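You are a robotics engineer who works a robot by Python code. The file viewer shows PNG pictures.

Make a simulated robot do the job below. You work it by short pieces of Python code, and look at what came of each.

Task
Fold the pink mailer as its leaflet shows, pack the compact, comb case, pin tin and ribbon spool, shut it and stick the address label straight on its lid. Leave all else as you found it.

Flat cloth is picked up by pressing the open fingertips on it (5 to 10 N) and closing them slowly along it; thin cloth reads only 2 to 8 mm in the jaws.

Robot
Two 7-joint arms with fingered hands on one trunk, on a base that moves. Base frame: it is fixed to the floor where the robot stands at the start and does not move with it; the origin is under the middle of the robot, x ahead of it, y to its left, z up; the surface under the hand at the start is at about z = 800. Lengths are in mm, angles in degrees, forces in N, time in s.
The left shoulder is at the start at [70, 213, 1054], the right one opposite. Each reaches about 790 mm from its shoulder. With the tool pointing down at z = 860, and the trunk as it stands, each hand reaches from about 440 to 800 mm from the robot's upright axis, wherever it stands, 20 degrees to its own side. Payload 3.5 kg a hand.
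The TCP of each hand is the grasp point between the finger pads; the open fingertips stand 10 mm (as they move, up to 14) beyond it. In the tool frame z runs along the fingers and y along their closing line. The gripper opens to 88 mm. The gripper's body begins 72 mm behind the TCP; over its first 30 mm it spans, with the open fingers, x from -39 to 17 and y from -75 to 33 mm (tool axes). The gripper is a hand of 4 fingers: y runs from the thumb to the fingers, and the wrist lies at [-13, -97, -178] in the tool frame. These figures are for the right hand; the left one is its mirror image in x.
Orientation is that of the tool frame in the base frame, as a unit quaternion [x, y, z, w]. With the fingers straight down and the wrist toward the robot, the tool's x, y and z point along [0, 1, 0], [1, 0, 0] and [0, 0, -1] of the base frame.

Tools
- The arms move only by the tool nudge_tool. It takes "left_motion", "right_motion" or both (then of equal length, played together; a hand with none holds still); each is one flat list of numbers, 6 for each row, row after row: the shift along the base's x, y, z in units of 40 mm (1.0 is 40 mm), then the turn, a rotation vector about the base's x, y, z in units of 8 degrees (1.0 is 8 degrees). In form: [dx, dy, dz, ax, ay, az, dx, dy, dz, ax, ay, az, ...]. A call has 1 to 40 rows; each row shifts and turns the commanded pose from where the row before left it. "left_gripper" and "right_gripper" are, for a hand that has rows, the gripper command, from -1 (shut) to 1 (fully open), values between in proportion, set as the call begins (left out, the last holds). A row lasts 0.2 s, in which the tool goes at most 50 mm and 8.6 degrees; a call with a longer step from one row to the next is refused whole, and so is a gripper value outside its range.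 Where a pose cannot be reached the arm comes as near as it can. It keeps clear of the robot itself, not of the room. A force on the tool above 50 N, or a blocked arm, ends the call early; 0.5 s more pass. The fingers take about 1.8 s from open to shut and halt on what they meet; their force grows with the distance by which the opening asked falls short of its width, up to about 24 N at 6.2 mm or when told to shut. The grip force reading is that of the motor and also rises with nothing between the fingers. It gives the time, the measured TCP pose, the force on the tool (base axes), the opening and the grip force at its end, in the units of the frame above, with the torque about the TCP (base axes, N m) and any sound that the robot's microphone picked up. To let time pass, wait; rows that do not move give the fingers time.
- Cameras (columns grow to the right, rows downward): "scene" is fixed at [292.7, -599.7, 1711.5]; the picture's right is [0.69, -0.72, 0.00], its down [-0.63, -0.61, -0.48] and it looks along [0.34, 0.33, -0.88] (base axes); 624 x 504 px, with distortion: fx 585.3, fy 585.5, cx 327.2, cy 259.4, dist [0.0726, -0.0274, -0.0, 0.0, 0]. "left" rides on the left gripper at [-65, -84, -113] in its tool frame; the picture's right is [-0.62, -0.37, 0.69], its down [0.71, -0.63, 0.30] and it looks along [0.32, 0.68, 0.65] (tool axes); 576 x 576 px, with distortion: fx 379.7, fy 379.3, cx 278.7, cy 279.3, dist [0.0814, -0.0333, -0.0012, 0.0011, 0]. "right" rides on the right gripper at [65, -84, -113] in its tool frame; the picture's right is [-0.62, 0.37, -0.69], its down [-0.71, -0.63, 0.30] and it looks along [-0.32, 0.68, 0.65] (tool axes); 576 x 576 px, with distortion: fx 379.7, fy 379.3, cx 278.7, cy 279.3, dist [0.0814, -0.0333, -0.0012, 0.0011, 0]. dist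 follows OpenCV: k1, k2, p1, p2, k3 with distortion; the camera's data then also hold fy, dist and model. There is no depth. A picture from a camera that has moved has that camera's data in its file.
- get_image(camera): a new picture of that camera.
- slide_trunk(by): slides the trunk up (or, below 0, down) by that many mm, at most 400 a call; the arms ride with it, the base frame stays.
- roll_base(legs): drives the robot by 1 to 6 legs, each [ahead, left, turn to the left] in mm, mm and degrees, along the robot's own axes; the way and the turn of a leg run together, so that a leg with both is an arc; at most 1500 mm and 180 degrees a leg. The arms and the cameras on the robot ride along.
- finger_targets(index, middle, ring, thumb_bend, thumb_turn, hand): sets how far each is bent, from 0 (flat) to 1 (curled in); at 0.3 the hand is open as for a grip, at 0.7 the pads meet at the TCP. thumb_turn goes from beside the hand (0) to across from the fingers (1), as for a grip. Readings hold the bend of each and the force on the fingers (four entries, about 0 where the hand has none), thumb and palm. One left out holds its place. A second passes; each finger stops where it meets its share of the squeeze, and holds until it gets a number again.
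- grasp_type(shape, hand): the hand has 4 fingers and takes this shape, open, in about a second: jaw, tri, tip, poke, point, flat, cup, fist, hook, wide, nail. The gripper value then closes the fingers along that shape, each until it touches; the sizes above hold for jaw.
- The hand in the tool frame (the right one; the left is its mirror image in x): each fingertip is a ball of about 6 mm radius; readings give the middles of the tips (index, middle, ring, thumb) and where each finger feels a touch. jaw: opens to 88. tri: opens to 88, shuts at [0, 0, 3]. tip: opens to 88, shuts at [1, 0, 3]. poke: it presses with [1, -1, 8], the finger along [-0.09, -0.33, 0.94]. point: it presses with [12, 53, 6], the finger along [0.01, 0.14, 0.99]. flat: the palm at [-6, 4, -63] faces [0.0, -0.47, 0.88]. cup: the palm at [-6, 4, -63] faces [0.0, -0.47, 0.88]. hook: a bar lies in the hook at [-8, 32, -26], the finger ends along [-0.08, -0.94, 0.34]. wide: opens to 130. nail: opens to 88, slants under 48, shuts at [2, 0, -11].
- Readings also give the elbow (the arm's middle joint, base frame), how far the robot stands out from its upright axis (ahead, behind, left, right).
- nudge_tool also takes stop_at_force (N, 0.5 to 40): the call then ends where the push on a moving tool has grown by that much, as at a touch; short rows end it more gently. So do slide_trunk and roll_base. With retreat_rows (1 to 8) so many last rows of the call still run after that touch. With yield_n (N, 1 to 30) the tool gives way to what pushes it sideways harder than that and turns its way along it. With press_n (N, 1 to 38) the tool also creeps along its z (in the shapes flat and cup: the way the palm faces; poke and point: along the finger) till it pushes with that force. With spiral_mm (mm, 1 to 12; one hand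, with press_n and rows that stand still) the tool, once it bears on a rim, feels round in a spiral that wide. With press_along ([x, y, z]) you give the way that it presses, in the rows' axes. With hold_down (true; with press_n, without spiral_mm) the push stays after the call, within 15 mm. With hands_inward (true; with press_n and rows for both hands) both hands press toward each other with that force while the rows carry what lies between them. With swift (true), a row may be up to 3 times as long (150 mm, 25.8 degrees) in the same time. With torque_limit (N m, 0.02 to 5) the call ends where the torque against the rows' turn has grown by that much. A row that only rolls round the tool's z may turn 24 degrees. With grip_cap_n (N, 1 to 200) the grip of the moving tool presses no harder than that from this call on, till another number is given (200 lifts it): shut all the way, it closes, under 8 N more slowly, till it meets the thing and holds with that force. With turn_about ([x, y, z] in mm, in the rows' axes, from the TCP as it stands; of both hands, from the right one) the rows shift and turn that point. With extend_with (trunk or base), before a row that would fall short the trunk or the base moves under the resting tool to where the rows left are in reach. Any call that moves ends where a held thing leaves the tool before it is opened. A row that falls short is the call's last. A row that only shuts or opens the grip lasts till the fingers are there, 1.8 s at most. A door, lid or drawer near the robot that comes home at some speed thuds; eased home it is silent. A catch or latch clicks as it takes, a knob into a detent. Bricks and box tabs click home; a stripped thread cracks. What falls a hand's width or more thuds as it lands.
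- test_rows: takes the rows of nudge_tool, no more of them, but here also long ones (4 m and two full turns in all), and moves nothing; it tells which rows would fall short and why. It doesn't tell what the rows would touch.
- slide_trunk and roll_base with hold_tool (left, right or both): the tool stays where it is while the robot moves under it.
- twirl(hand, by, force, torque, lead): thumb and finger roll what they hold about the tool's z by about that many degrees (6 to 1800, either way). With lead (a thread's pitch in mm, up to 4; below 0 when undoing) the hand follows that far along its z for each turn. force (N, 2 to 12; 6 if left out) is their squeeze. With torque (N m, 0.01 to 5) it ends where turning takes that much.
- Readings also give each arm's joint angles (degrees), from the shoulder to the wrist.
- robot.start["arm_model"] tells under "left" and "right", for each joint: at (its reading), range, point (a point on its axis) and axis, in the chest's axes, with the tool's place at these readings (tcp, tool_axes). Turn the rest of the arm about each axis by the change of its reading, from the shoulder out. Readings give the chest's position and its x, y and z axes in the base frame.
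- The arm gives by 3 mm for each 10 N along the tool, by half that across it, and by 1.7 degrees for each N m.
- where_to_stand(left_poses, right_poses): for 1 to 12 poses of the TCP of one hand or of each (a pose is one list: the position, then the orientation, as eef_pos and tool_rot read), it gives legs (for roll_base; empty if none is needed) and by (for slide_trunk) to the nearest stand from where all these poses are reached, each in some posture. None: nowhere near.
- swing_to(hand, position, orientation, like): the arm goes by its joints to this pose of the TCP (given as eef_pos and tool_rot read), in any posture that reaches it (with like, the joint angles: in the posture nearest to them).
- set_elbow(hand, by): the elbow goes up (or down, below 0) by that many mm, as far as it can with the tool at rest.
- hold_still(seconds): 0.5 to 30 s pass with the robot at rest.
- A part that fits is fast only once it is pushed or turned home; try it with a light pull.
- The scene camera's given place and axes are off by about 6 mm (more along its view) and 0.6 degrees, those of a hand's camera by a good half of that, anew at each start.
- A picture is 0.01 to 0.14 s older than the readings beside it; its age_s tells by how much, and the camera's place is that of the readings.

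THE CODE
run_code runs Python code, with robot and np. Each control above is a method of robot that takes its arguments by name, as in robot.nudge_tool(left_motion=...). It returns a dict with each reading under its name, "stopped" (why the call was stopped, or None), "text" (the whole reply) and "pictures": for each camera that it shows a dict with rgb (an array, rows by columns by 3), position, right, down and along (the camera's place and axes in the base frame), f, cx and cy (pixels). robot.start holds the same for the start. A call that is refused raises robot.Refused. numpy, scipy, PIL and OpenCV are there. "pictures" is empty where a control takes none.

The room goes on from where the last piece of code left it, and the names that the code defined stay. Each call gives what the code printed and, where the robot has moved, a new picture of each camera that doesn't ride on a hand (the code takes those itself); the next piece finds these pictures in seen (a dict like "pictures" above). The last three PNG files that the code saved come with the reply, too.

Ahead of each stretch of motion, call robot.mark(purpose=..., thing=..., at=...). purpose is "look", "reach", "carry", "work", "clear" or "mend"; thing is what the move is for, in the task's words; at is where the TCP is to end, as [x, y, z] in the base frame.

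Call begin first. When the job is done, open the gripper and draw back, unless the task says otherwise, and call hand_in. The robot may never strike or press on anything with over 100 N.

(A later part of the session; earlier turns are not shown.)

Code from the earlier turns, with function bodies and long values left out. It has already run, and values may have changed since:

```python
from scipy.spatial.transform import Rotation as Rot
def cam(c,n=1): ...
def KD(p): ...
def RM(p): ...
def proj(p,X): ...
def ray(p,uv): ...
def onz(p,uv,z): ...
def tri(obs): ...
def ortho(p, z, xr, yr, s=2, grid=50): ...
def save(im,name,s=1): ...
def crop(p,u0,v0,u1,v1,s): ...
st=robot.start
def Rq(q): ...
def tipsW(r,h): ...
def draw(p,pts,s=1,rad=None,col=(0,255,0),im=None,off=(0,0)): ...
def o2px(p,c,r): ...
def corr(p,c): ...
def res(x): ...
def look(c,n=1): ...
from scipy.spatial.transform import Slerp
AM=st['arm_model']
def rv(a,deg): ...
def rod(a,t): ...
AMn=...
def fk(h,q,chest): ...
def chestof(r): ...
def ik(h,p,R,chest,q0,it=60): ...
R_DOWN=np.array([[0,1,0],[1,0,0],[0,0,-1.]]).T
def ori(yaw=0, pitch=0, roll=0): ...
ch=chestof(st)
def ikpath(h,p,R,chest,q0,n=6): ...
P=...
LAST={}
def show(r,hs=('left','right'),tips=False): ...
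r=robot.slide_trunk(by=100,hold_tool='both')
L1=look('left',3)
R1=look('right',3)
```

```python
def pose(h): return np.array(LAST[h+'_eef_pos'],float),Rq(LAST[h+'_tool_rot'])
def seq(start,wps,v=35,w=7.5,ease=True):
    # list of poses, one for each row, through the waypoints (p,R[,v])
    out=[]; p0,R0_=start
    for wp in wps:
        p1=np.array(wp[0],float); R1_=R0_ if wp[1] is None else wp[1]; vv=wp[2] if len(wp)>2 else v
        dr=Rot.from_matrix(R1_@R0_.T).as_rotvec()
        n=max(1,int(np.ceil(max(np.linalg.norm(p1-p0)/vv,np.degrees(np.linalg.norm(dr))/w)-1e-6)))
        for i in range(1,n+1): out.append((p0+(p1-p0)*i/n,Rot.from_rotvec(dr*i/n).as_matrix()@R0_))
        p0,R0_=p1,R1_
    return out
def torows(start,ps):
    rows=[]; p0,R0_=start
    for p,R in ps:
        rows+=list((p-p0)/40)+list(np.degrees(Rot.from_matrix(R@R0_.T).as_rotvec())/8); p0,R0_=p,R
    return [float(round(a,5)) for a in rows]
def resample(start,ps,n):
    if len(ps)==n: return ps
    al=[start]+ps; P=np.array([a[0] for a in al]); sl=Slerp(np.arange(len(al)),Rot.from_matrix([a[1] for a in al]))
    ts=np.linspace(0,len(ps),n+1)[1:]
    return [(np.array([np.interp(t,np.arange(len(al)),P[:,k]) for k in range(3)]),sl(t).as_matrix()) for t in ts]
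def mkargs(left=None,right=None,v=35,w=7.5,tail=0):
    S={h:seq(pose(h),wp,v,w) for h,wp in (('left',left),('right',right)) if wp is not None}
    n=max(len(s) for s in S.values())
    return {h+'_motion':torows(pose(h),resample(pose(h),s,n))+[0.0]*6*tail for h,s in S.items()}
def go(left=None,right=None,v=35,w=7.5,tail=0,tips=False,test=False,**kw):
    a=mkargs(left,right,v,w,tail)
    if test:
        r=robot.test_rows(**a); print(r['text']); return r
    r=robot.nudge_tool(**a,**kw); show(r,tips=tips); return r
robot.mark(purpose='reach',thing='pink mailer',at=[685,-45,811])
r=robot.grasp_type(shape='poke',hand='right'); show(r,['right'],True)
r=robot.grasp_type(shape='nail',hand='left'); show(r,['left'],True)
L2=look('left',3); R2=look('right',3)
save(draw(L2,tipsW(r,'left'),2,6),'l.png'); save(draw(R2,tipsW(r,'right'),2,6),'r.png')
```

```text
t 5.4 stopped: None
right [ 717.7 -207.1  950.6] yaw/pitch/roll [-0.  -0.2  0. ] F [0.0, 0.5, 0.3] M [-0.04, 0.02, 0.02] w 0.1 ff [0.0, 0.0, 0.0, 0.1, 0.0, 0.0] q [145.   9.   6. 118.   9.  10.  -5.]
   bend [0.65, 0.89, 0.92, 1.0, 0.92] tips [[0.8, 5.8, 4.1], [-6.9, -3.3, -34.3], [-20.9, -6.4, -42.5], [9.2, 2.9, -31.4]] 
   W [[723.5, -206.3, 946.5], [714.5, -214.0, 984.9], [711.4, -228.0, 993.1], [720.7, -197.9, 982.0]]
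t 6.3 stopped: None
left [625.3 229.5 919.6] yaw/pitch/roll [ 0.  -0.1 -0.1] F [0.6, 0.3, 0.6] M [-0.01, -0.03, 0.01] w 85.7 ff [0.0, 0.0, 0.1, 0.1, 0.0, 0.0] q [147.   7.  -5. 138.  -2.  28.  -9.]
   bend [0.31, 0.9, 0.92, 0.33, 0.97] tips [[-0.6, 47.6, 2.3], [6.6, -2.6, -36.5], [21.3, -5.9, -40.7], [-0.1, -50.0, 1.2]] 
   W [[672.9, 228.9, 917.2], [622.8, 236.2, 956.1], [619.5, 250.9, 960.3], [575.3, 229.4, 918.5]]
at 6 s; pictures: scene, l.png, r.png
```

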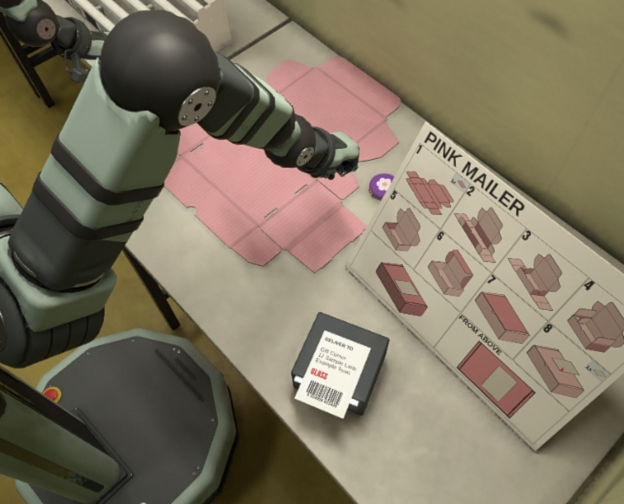

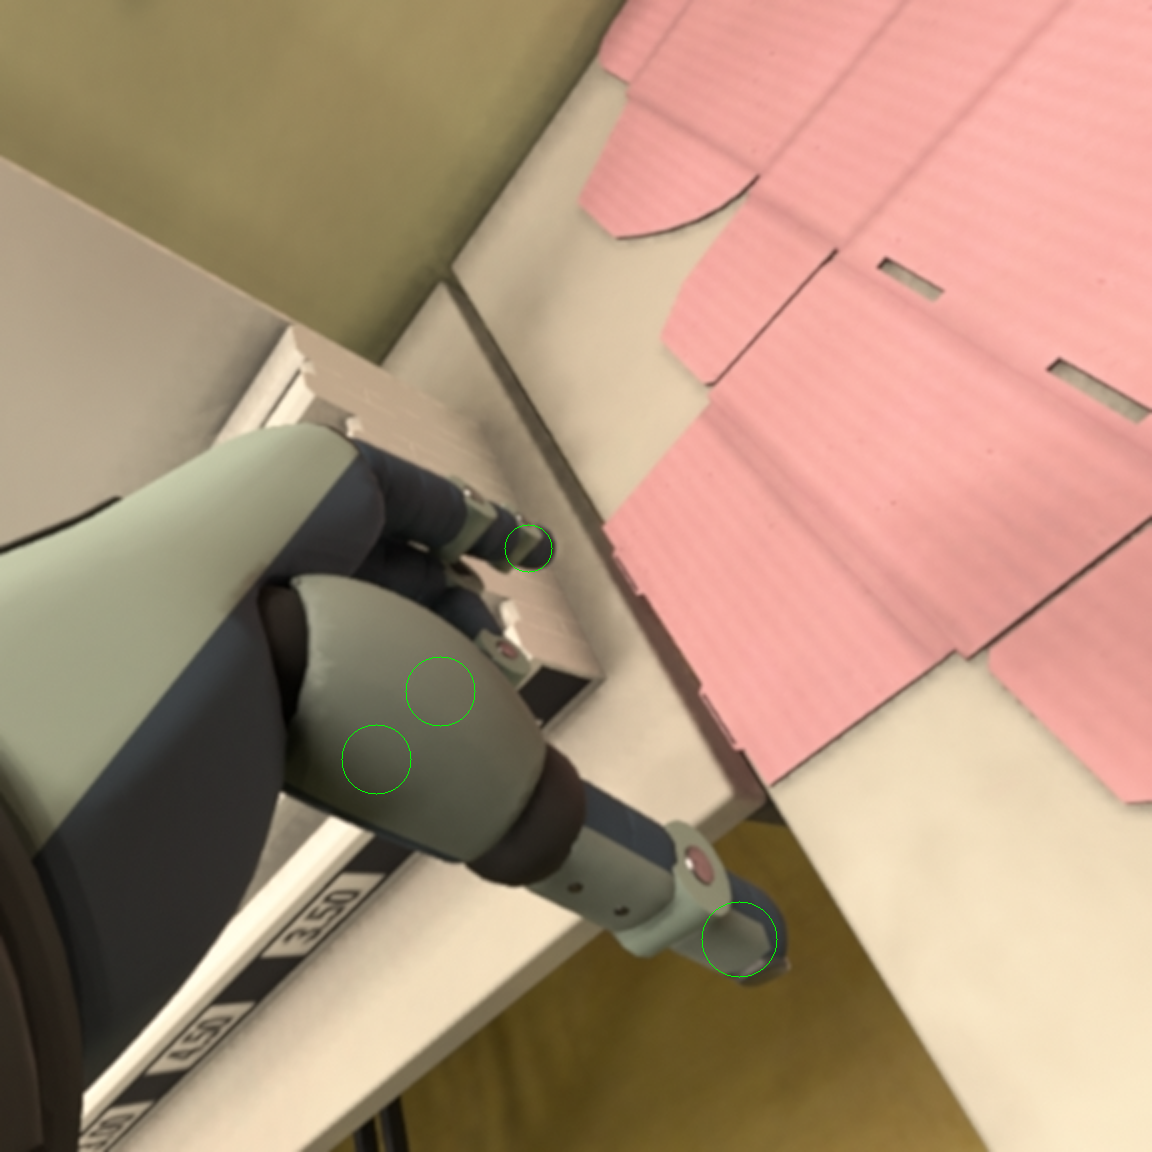

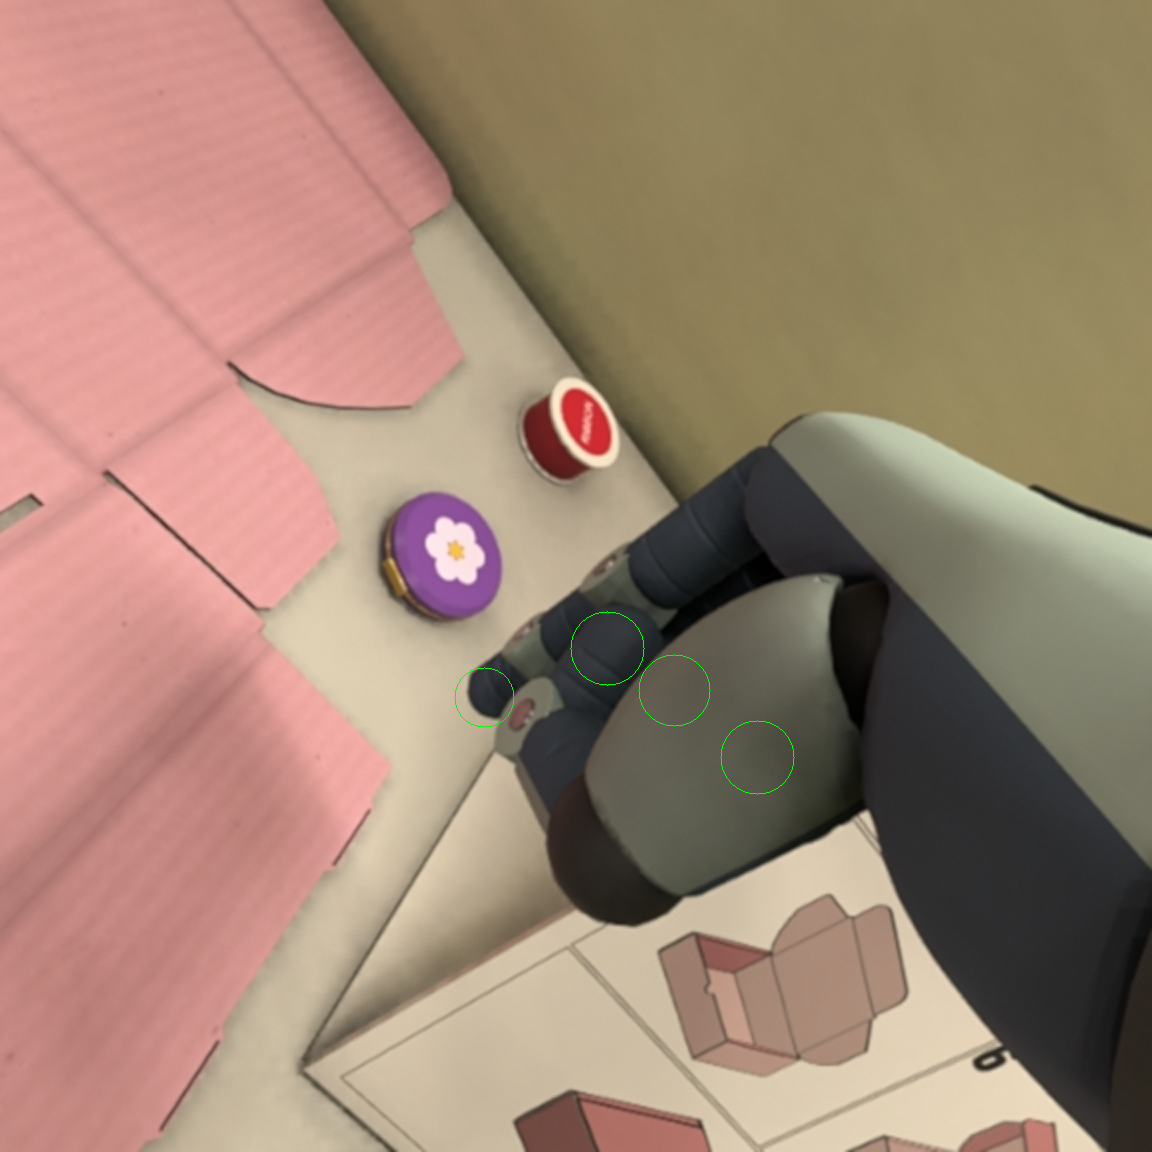

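```python
BC=np.array([700.1,-0.2]); BT=-1.33
def B(u,v,z):
    c,s=np.cos(np.radians(BT)),np.sin(np.radians(BT)); return np.array([BC[0]+c*u-s*v,BC[1]+s*u+c*v,z],float)
def at(point,off,R): return np.array(point,float)-R@np.array(off,float)
RH=ori(30,0); pH=at(B(5,-40,822),[1,5.8,4],RH)
RL=ori(-15,20); pL=at(B(-160,80,828),[0,-28,-5],RL)
print(pH,pL)
go(left=[(pL,RL)],right=[(pH,RH)],test=True)
robot.mark(purpose='reach',thing='pink mailer',at=list(pL))
r=go(left=[(pL,RL)],right=[(pH,RH)],v=25,left_gripper=-0.1,tips=True)
L2=look('left',3); R2=look('right',3)
save(draw(L2,tipsW(r,'left'),2,6),'l.png'); save(draw(R2,tipsW(r,'right'),2,6),'r.png')
```

```text
[699.65 -44.07 826.  ] [569.07  76.24 832.88]
left hand would fall short: row 4, 5, 6 (row 4: the arm would meet the robot's body; short by 5.0 mm and 1.0 degrees; another posture of the arm reaches the last pose; with extend_with the robot looks for a place from which the rows are in reach)
left fingertips at the last pose, as now bent (base frame): [[612.0, 65.0, 849.0], [555.0, 88.0, 867.0], [554.0, 102.0, 871.0], [523.0, 89.0, 816.0]]
right fingertips at the last pose, as now bent (base frame): [[698.0, -43.0, 825.0], [701.0, -52.0, 866.0], [705.0, -66.0, 873.0], [695.0, -42.0, 861.0]]
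t 8.6 stopped: None
left [588.9 133.  866.8] yaw/pitch/roll [-9.3 12.6 -0.6] F [0.7, 0.5, -0.2] M [-0.03, -0.01, 0.0] w 39.7 ff [0.0, 0.0, 0.0, 0.0, 0.1, 0.1] q [128. -20.  10. 144.  16.  66.  26.]
   bend [0.6, 0.93, 0.95, 0.39, 1.0] tips [[-0.9, 25.4, -10.6], [8.1, -2.7, -40.3], [20.9, -5.6, -47.3], [0.0, -26.4, -10.7]] 
   W [[611.0, 128.6, 882.7], [579.0, 143.2, 905.5], [576.8, 156.6, 911.5], [561.2, 137.6, 871.5]]
right [707.1 -99.  867.8] yaw/pitch/roll [20.   0.1  0.1] F [-0.4, 1.1, 0.0] M [-0.01, -0.01, 0.0] w 0.1 ff [0.0, 0.0, 0.1, 0.1, 0.1, 0.0] q [129.   1.  14. 114.   2.  20. -16.]
   bend [0.71, 0.93, 0.95, 1.0, 1.0] tips [[2.2, -2.0, 1.8], [-6.6, -3.1, -38.9], [-21.2, -6.1, -45.8], [5.3, -3.1, -33.8]] 
   W [[704.5, -97.6, 866.0], [706.4, -106.3, 906.7], [708.5, -121.1, 913.6], [702.3, -95.1, 901.6]]
   left hand out of reach, approached as far as the arm can : row 6 (row 6: the arm would meet the robot's body; short by 5.0 mm and 1.0 degrees)
   left joints allow a turn about the tool's z of : [0.0, 0.0]
   right joints allow a turn about the tool's z of : [90.0, -220.0]
at 9 s; pictures: scene, l.png, r.png
```

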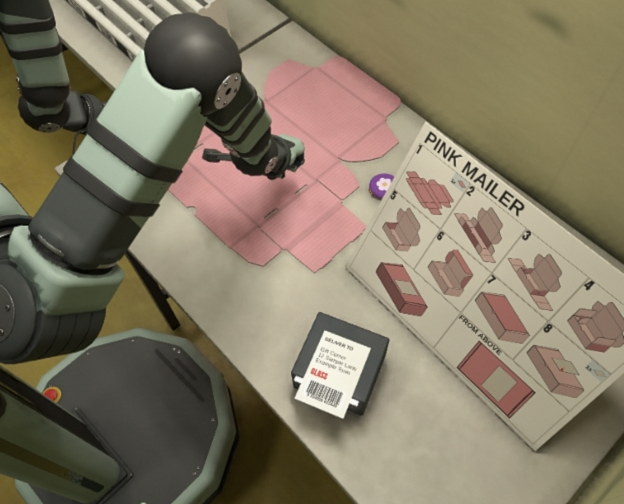

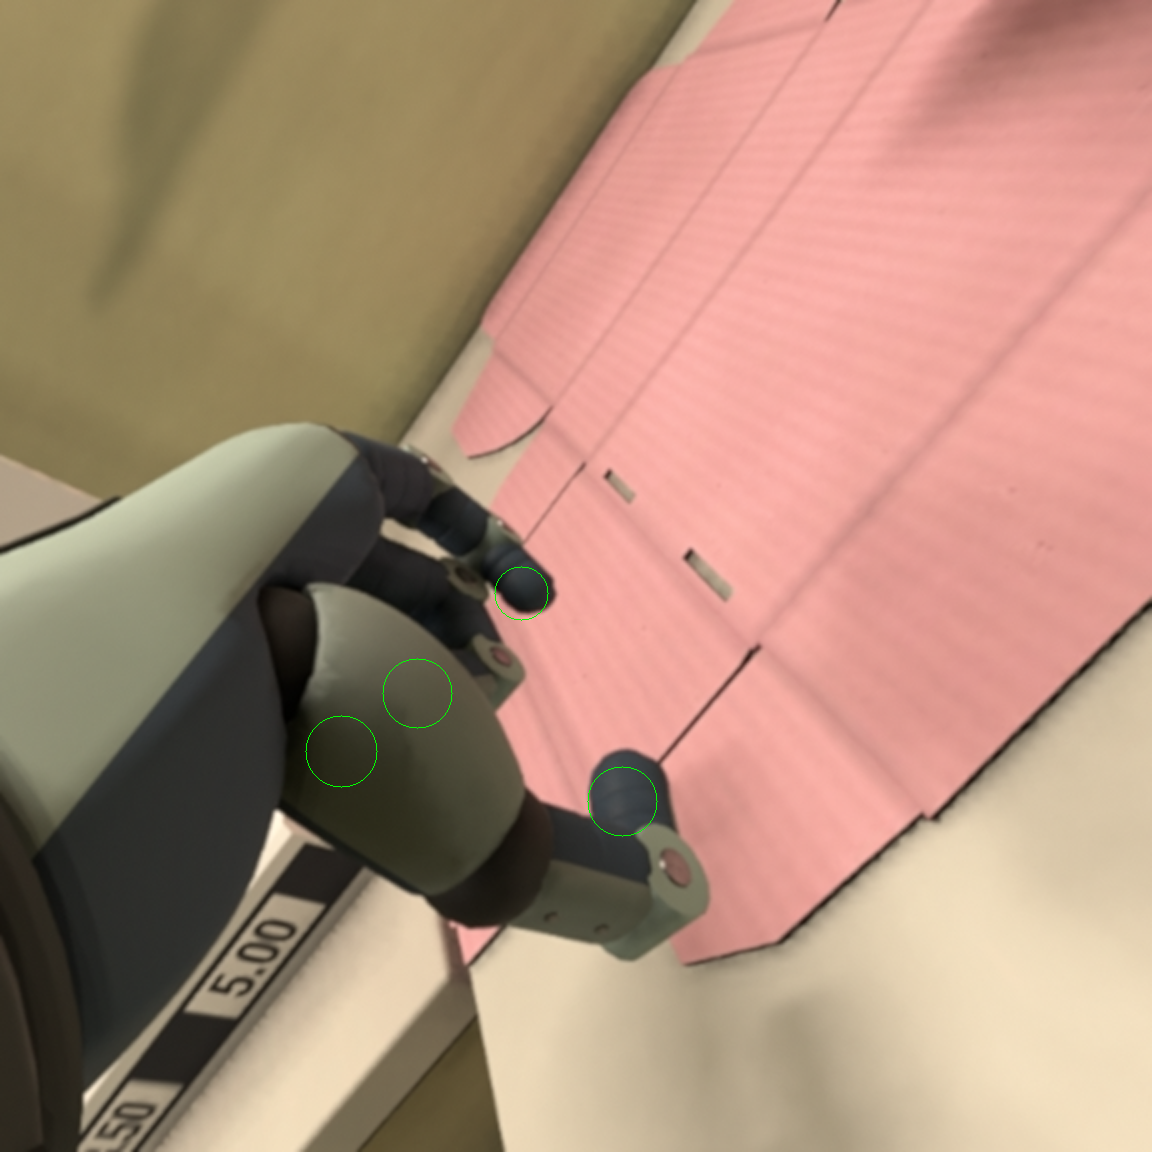

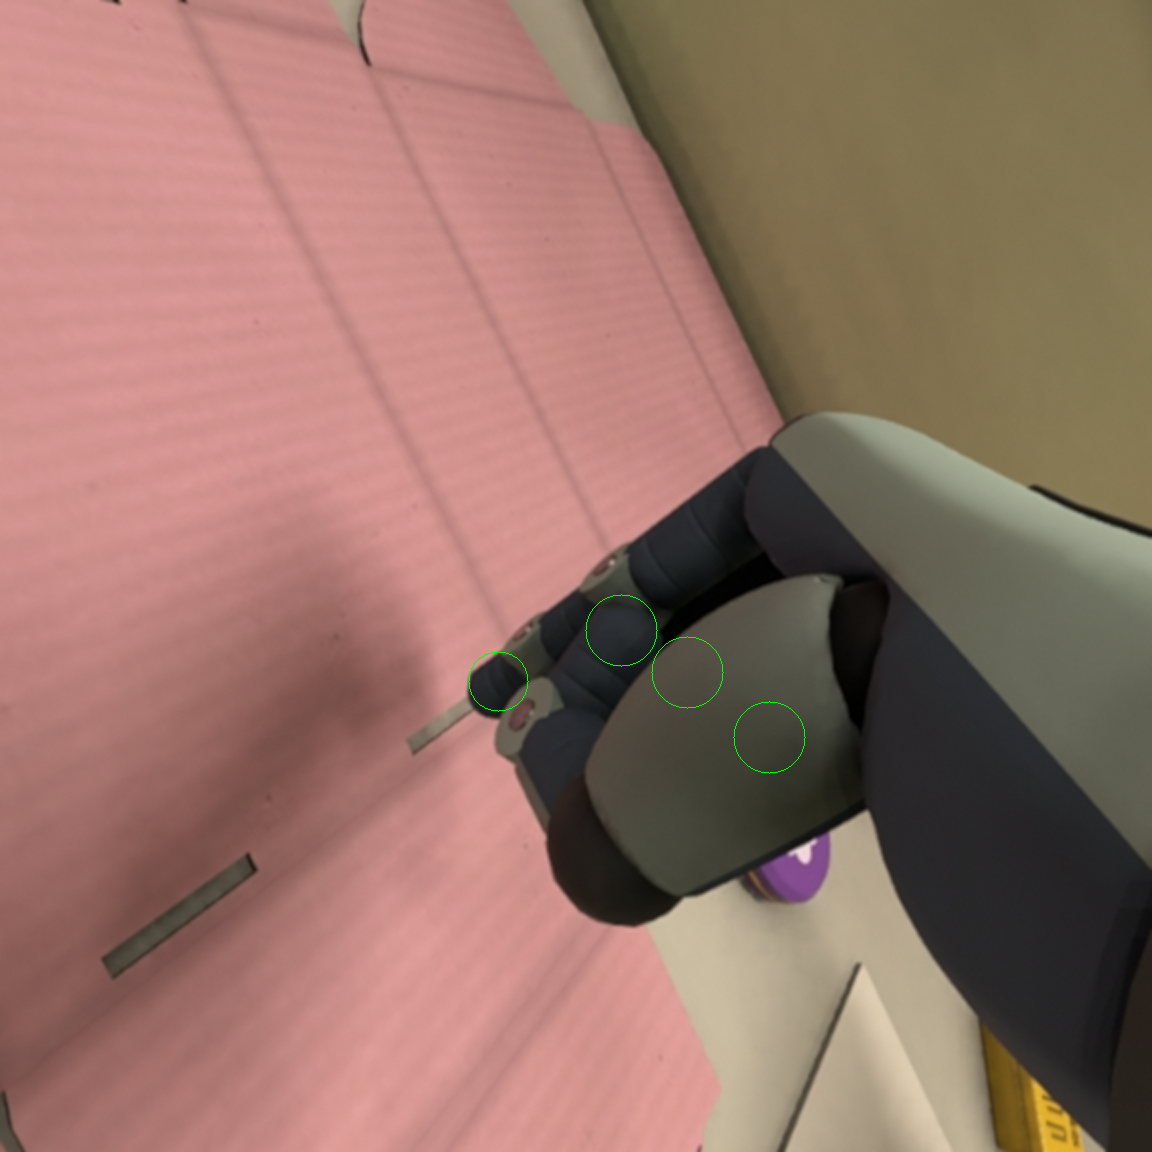

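```python
def toolcam(p,r,h):
    R=Rq(r[h+'_tool_rot']); q=dict(p); q['position']=(p['position']-np.array(r[h+'_eef_pos']))@R
    for k in('right','down','along'): q[k]=np.array(p[k])@R
    return q
def onx(p,uv,x):
    d=ray(p,uv); t=(x-p['position'][0])/d[:,0]; return p['position']+d*t[:,None]
TL=toolcam(L2,r,'left'); TR=toolcam(R2,r,'right'); print(TL['position'],TR['position'])
for xx in(-6,-7,-8): print('IP nail',onx(TL,[[677/2,867/2]],xx),'IP open',onx(TL,[[698/2,862/2]],xx))
print('tip nail',onx(TL,[[627/2,785/2]],0),'MCP',onx(TL,[[490/2,865/2]],0), 'MCP open',onx(TL,[[520/2,815/2]],0))
print('index DIP',onx(TL,[[503/2,523/2]],-7),'PIP',onx(TL,[[430/2,462/2]],-7),'tip',onx(TL,[[525/2,587/2]],-1))
print('open nail edge',onx(TL,[[393,483]],0))
save(crop(L2,230,240,390,500,5),'n.png')
print(LAST['chest position'],LAST['trunk travel left (down, up)'],LAST['left_elbow'])
for yaw,pi in[(-15,0),(-15,8),(-30,0),(0,0),(-30,8)]:
    RL=ori(yaw,pi); pL=at(B(-158,85,815),[0,-26.4,-10.7],RL); print(yaw,pi,pL)
    go(left=[(pL,RL)],test=True)
```

```text
[ -63.58  -84.12 -114.33] [  60.51  -85.01 -112.27]
IP nail [[ -6.   -42.43 -15.05]] IP open [[ -6.   -41.29  -8.72]]
IP nail [[ -7.   -43.15 -16.77]] IP open [[ -7.   -42.03 -10.55]]
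IP nail [[ -8.   -43.88 -18.5 ]] IP open [[ -8.   -42.78 -12.38]]
tip nail [[  0.   -22.73  -6.77]] MCP [[  0.   -39.67 -45.59]] MCP open [[  0.   -31.66 -36.67]]
index DIP [[ -7.    41.2  -13.75]] PIP [[ -7.    54.9  -29.61]] tip [[-1.   28.22 -8.04]]
open nail edge [[  0.   -54.2   11.16]]
[201.4, -0.8, 1153.4] [-718.0, 122.0] [500.6, 111.9, 1303.4]
-15 0 [569.62  81.61 804.3 ]
every row is in reach
left fingertips at the last pose, as now bent (base frame): [[594.0, 73.0, 815.0], [568.0, 90.0, 844.0], [569.0, 103.0, 851.0], [544.0, 88.0, 815.0]]
-15 8 [570.81  81.29 808.08]
every row is in reach
left fingertips at the last pose, as now bent (base frame): [[593.0, 73.0, 822.0], [564.0, 91.0, 846.0], [564.0, 104.0, 853.0], [544.0, 88.0, 814.0]]
-30 0 [566.98  75.24 804.3 ]
every row is in reach
left fingertips at the last pose, as now bent (base frame): [[588.0, 61.0, 815.0], [568.0, 83.0, 844.0], [572.0, 96.0, 851.0], [544.0, 88.0, 815.0]]
0 0 [570.52  88.44 804.3 ]
every row is in reach
left fingertips at the last pose, as now bent (base frame): [[596.0, 86.0, 815.0], [567.0, 96.0, 844.0], [564.0, 109.0, 851.0], [544.0, 88.0, 815.0]]
-30 8 [568.05  74.63 808.08]
every row is in reach
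left fingertips at the last pose, as now bent (base frame): [[588.0, 61.0, 822.0], [564.0, 85.0, 846.0], [567.0, 98.0, 853.0], [544.0, 88.0, 814.0]]
at 9 s; pictures: scene, n.png
```

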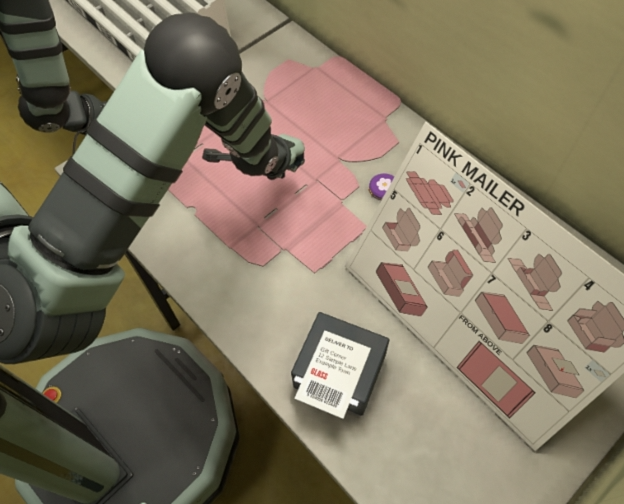

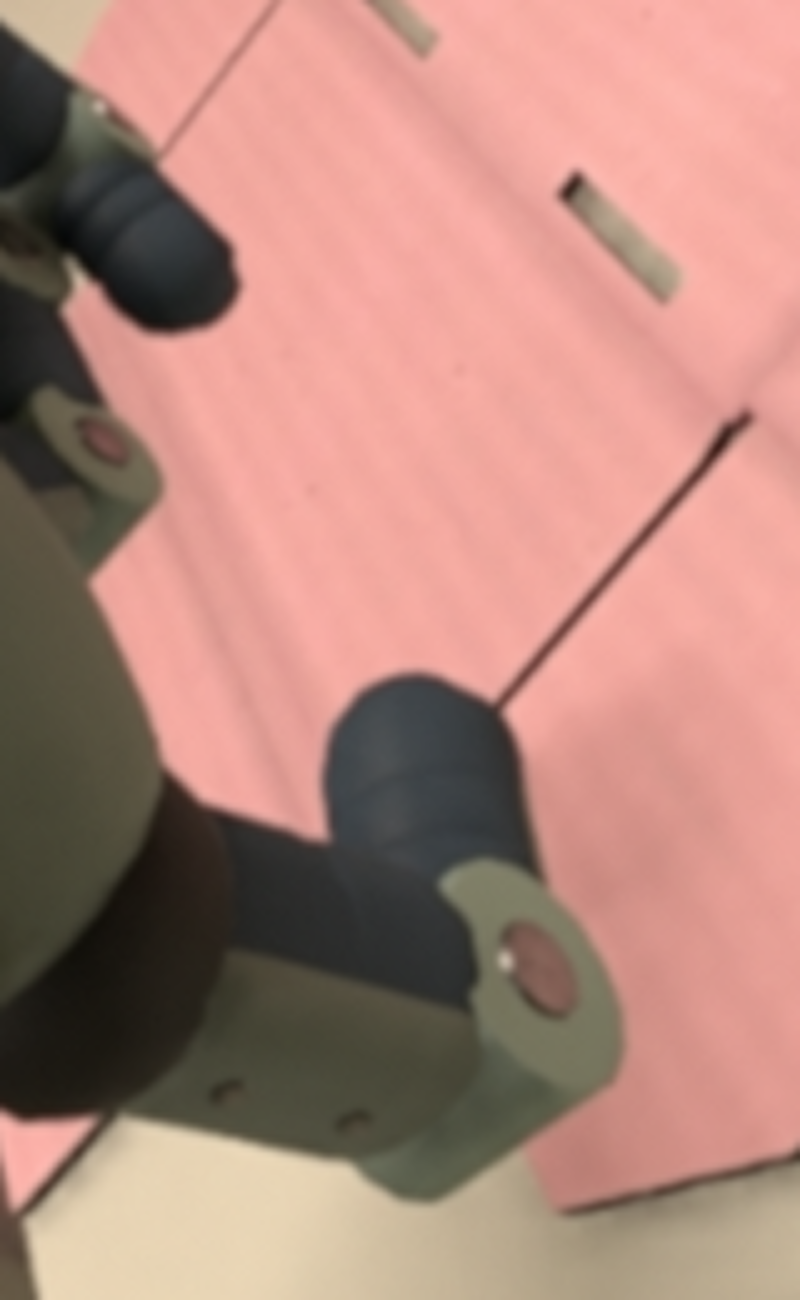

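```python
def ok(left=None,right=None,v=35,w=7.5):
    t=robot.test_rows(**mkargs(left,right,v,w))['text']
    good='fall short' not in t
    if not good: print('TEST:',t)
    return good
def rel(h,d,dR=None,v=None):
    p,R=pose(h); wp=(p+np.array(d,float),R if dR is None else dR@R)
    return wp if v is None else wp+(v,)
POKE=[2.2,-2,1.8]; THN=[0,-26,-10.5]
RH=ori(30,0); pH=at(B(5,-40,815),POKE,RH)
RL=ori(-8,6); pL=at(B(-159,85,816),THN,RL)
if ok([(pL,RL)],[(pH,RH)],v=20):
    r=go(left=[(pL,RL)],right=[(pH,RH)],v=20)
    robot.mark(purpose='work',thing='pink mailer',at=list(pH-[0,0,8]))
    r=go(right=[rel('right',[0,0,-14])],v=2,stop_at_force=6,tips=True)
    r=go(left=[rel('left',[0,0,-14])],v=1.5,stop_at_force=2,tips=True)
L2=look('left',3); R2=look('right',3)
save(draw(L2,tipsW(r,'left'),2,6),'l.png'); save(draw(R2,tipsW(r,'right'),2,6),'r.png')
```

```text
t 11.2 stopped: None
left [569.2  84.2 808.4] yaw/pitch/roll [-8.   6.1  0.2] F [-0.5, -0.6, 0.3] M [0.0, 0.02, 0.03] w 39.7 ff [0.1, 0.0, 0.0, 0.1, 0.1, 0.0] q [108. -11.  34. 134.  64.  57.  48.]
right [705.7 -40.5 817.7] yaw/pitch/roll [29.7 -0.2  0.1] F [0.3, -0.1, -0.3] M [0.03, 0.01, 0.0] w 0.1 ff [0.1, 0.0, 0.1, 0.0, 0.1, 0.1] q [118.  -5.  16. 104.  -1.  20. -21.]
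   left joints allow a turn about the tool's z of : [0.0, -100.0]
   right joints allow a turn about the tool's z of : [70.0, -210.0]
t 12.9 stopped: stopped in row 6 (right hand): the force on the tool changed by as much as was asked; the commanded pose now lies on the row's line, as far along as the tool got
left [569.1  84.3 808.3] yaw/pitch/roll [-8.   6.1  0.2] F [0.1, -0.7, 0.0] M [0.0, 0.02, 0.0] w 39.7 ff [0.0, 0.0, 0.0, 0.0, 0.0, 0.0] q [108. -11.  34. 134.  64.  57.  48.]
   bend [0.6, 0.93, 0.95, 0.39, 1.0] tips [[-0.9, 25.4, -10.6], [8.1, -2.7, -40.3], [20.9, -5.6, -47.3], [0.0, -26.4, -10.7]] 
   W [[592.9, 80.0, 821.5], [563.3, 93.2, 848.1], [561.5, 106.3, 854.8], [542.0, 88.1, 816.1]]
right [707.3 -41.  811.9] yaw/pitch/roll [29.6 -0.1  0.2] F [1.4, -1.2, 0.9] M [0.01, -0.01, 0.02] w 0.1 ff [0.5, 0.1, 0.0, 0.0, 0.1, 0.0] q [117.  -5.  16. 104.  -1.  21. -21.]
   bend [0.71, 0.93, 0.95, 1.0, 1.0] tips [[2.2, -2.0, 1.8], [-6.6, -3.1, -38.9], [-21.2, -6.1, -45.8], [5.3, -3.1, -33.8]] 
   W [[704.5, -40.1, 810.1], [708.0, -48.3, 850.8], [712.6, -62.5, 857.6], [702.1, -38.0, 845.7]]
   right_touch : [[4.4, 1.6, 9.0], None, None, None]
   right joints allow a turn about the tool's z of : [100.0, -210.0]
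   stopped in row 6 (right hand) : the force on the tool changed by as much as was asked; the commanded pose now lies on the row's line, as far along as the tool got
t 15.3 stopped: stopped in row 9 (left hand): the force on the tool changed by as much as was asked; the commanded pose now lies on the row's line, as far along as the tool got
left [569.   85.3 799.3] yaw/pitch/roll [-8.   5.9  0.2] F [-0.2, 0.1, 0.3] M [0.0, 0.07, 0.02] w 39.6 ff [0.0, 0.1, 0.0, 0.0, 0.4, 0.0] q [106. -11.  33. 133.  64.  58.  47.]
   bend [0.6, 0.93, 0.95, 0.4, 1.0] tips [[-0.9, 25.4, -10.6], [8.1, -2.7, -40.3], [20.9, -5.6, -47.3], [0.0, -26.4, -10.7]] 
   W [[592.8, 81.0, 812.5], [563.3, 94.2, 839.1], [561.6, 107.3, 845.8], [541.9, 89.1, 807.2]]
right [707.3 -39.5 810.4] yaw/pitch/roll [29.6 -0.1  0.2] F [0.6, 0.4, -0.4] M [-0.01, 0.03, -0.02] w 0.1 ff [0.0, 0.0, 0.0, 0.0, 0.0, 0.1] q [117.  -5.  16. 104.  -1.  21. -21.]
   bend [0.7, 0.93, 0.95, 1.0, 1.0] tips [[2.6, 1.3, 3.2], [-6.6, -3.1, -38.9], [-21.2, -6.1, -45.8], [5.3, -3.1, -33.8]] 
   W [[707.1, -36.6, 807.2], [708.0, -46.8, 849.3], [712.6, -61.0, 856.1], [702.1, -36.5, 844.2]]
   left_touch : [None, None, None, [-1.1, -27.2, -4.8]]
   left joints allow a turn about the tool's z of : [0.0, -100.0]
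   stopped in row 9 (left hand) : the force on the tool changed by as much as was asked; the commanded pose now lies on the row's line, as far along as the tool got
at 15 s; pictures: scene, l.png, r.png
```

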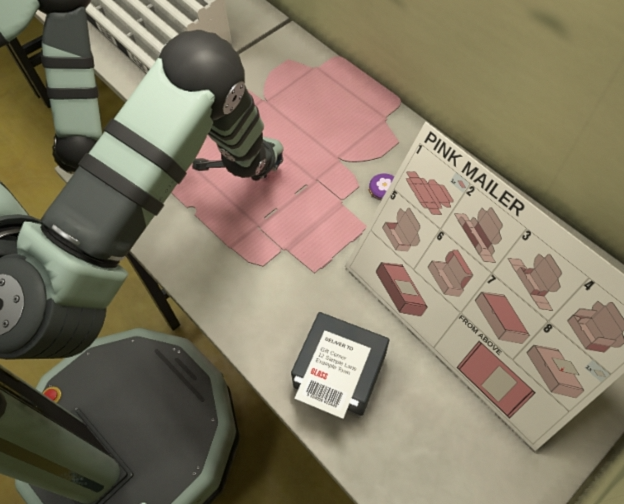

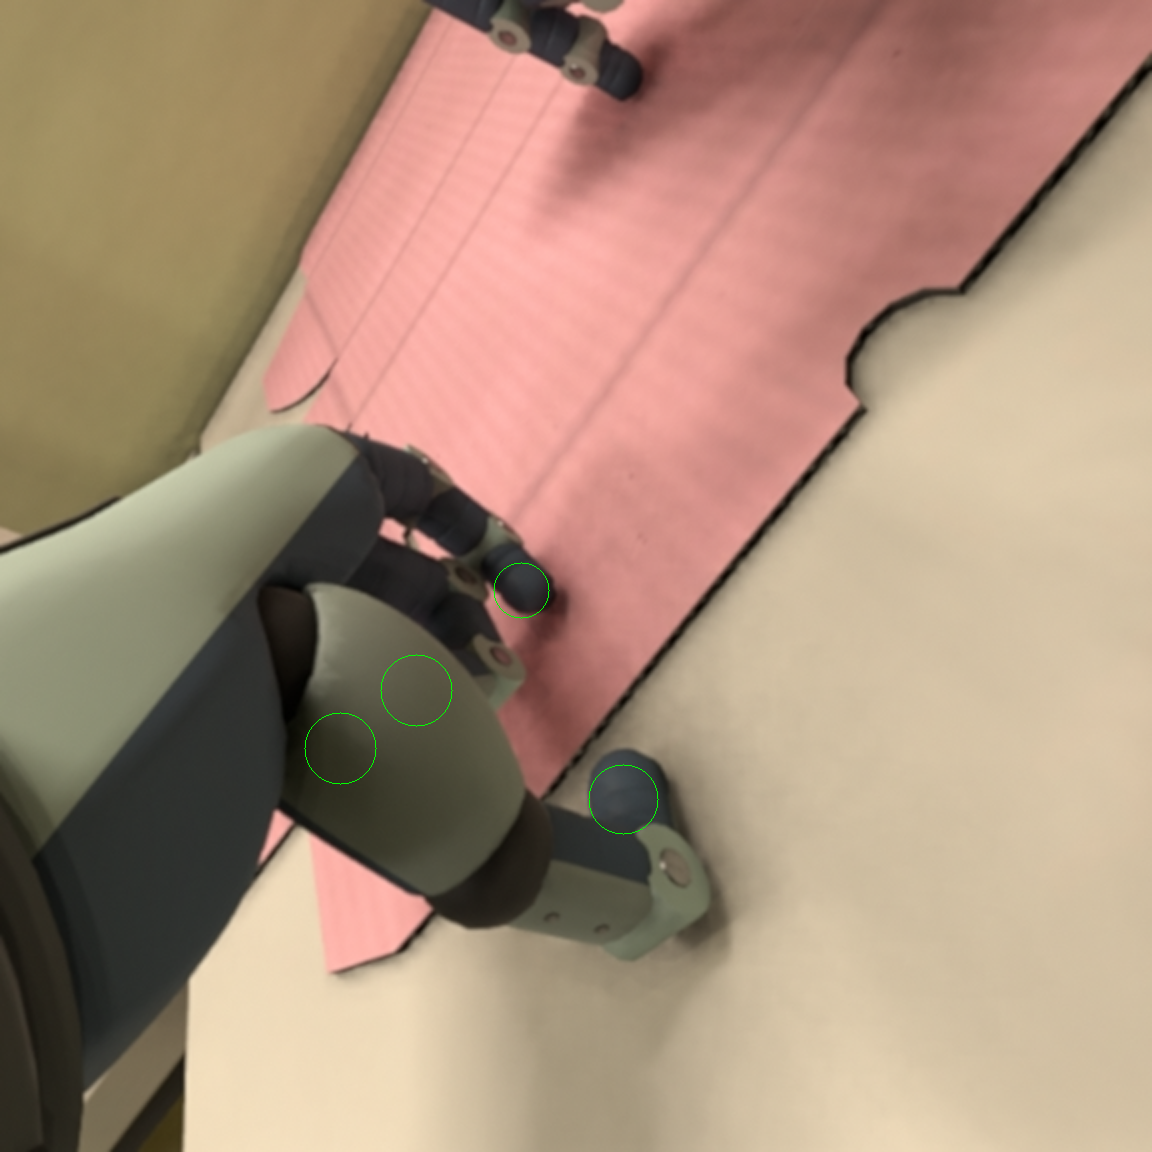

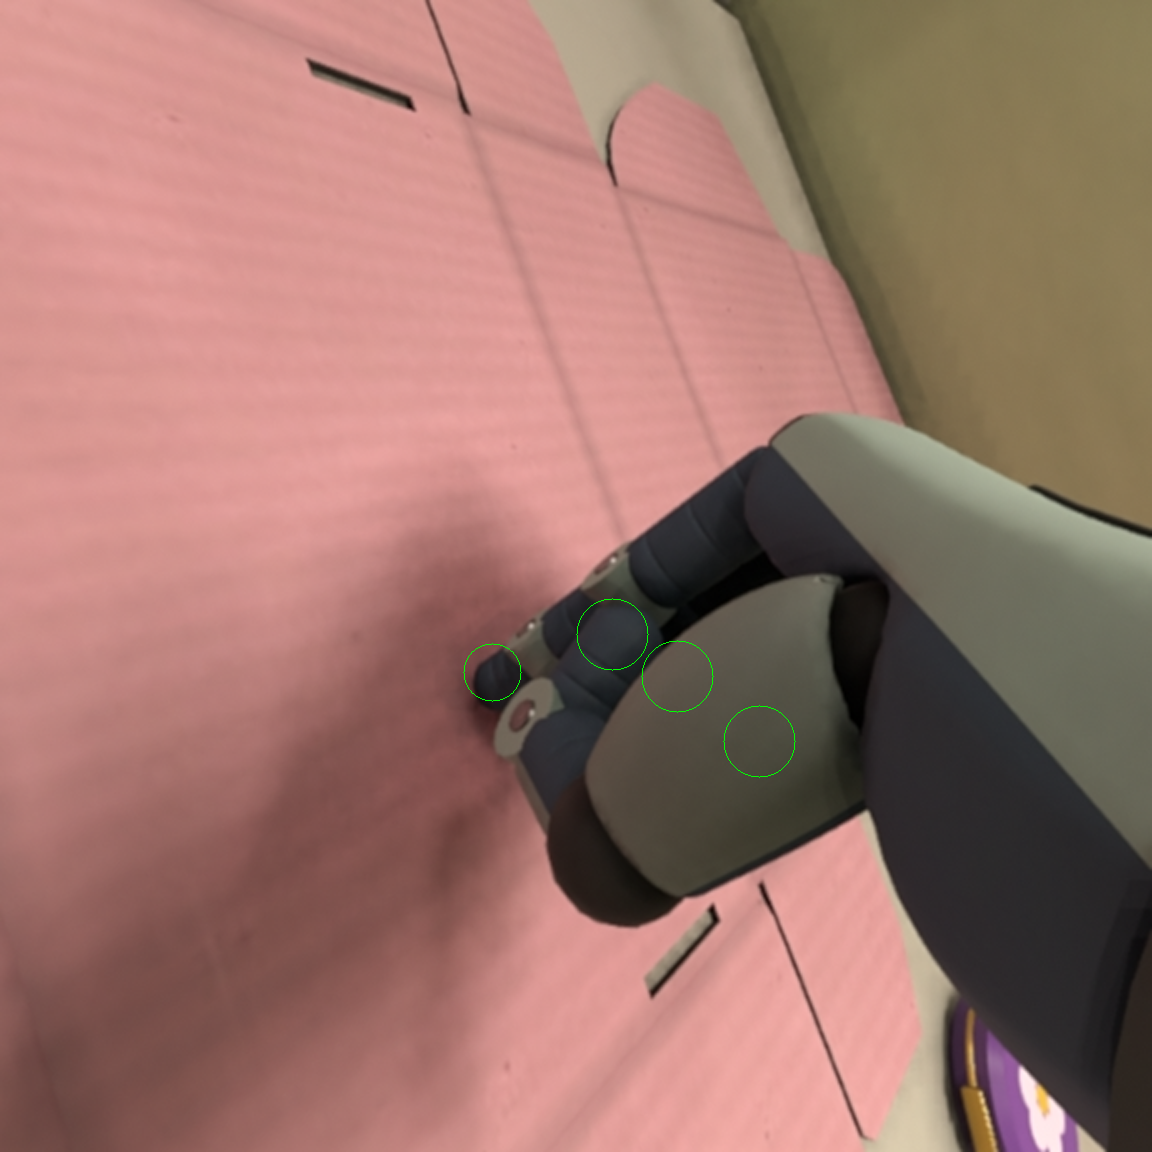

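```python
r=robot.nudge_tool(right_motion=[0]*6*4,press_n=8,press_along=[0,0,-1],hold_down=True); show(r,tips=True)
robot.mark(purpose='work',thing='pink mailer front wall',at=list(pose('left')[0]+[15,0,0]))
r=go(left=[rel('left',[14,0,0])],v=2,press_n=2,press_along=[0,0,-1],tips=True)
L2=look('left',3)
save(draw(L2,tipsW(r,'left'),2,6),'l.png'); save(crop(L2,230,300,390,500,6),'n.png')
```

```text
t 16.5 stopped: None
left [568.1  84.8 798.1] yaw/pitch/roll [-8.   6.1  0.2] F [-0.1, -1.4, -0.4] M [0.0, 0.02, 0.02] w 39.6 ff [0.1, 0.1, 0.0, 0.1, 0.3, 0.0] q [106. -11.  33. 133.  64.  58.  47.]
   bend [0.6, 0.93, 0.95, 0.4, 1.0] tips [[-0.9, 25.4, -10.6], [8.1, -2.7, -40.3], [20.9, -5.6, -47.3], [0.0, -26.4, -10.7]] 
   W [[591.9, 80.5, 811.3], [562.3, 93.7, 837.9], [560.5, 106.8, 844.6], [541.0, 88.6, 805.9]]
right [707.7 -40.  811.6] yaw/pitch/roll [29.5  0.4  0.2] F [0.2, -0.9, 8.7] M [0.04, 0.03, -0.01] w 0.1 ff [9.3, 0.1, 0.0, 0.0, 0.0, 0.1] q [117.  -5.  16. 103.  -1.  21. -21.]
   bend [0.72, 0.93, 0.95, 1.0, 1.0] tips [[2.1, -0.5, 2.2], [-6.6, -3.1, -38.9], [-21.2, -6.1, -45.8], [5.3, -3.1, -33.8]] 
   W [[706.2, -38.4, 809.4], [708.1, -47.5, 850.5], [712.6, -61.8, 857.3], [702.3, -37.1, 845.4]]
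   left_mean force : [0.24, 0.0, 0.14]
   right_mean force : [0.83, 0.11, 7.41]
   right_still pressing with : 8
   right_touch : [[4.6, 0.2, 9.8], None, None, None]
   right joints allow a turn about the tool's z of : [100.0, -210.0]
t 18.4 stopped: None
left [583.7  84.8 798. ] yaw/pitch/roll [-8.   6.1  0.3] F [0.3, 0.0, 2.6] M [0.04, 0.02, -0.01] w 40.4 ff [0.1, 0.1, 0.0, 0.0, 1.8, 0.0] q [108.  -8.  32. 131.  55.  57.  36.]
   bend [0.6, 0.93, 0.95, 0.39, 1.0] tips [[-0.9, 25.4, -10.6], [8.1, -2.7, -40.3], [20.9, -5.6, -47.3], [-0.4, -27.2, -11.0]] 
   W [[607.5, 80.5, 811.2], [577.9, 93.6, 837.8], [576.1, 106.7, 844.6], [555.7, 88.3, 806.1]]
right [706.  -39.7 811.5] yaw/pitch/roll [29.6  0.3  0.2] F [0.9, -0.4, 6.7] M [0.0, 0.0, 0.01] w 0.1 ff [6.8, 0.0, 0.0, 0.0, 0.0, 0.0] q [117.  -5.  16. 103.  -1.  21. -22.]
   bend [0.71, 0.93, 0.95, 1.0, 1.0] tips [[1.4, 0.4, 2.2], [-6.6, -3.1, -38.9], [-21.2, -6.1, -45.8], [5.3, -3.1, -33.8]] 
   W [[705.7, -38.3, 809.3], [706.4, -47.2, 850.4], [711.0, -61.4, 857.2], [700.6, -36.8, 845.3]]
   left_touch : [None, None, None, [-0.1, -26.8, -4.6]]
   right_still pressing with : 8
   right_touch : [[3.4, 1.2, 8.8], None, None, None]
   left joints allow a turn about the tool's z of : [0.0, -90.0]
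at 18 s; pictures: scene, l.png, n.png
```

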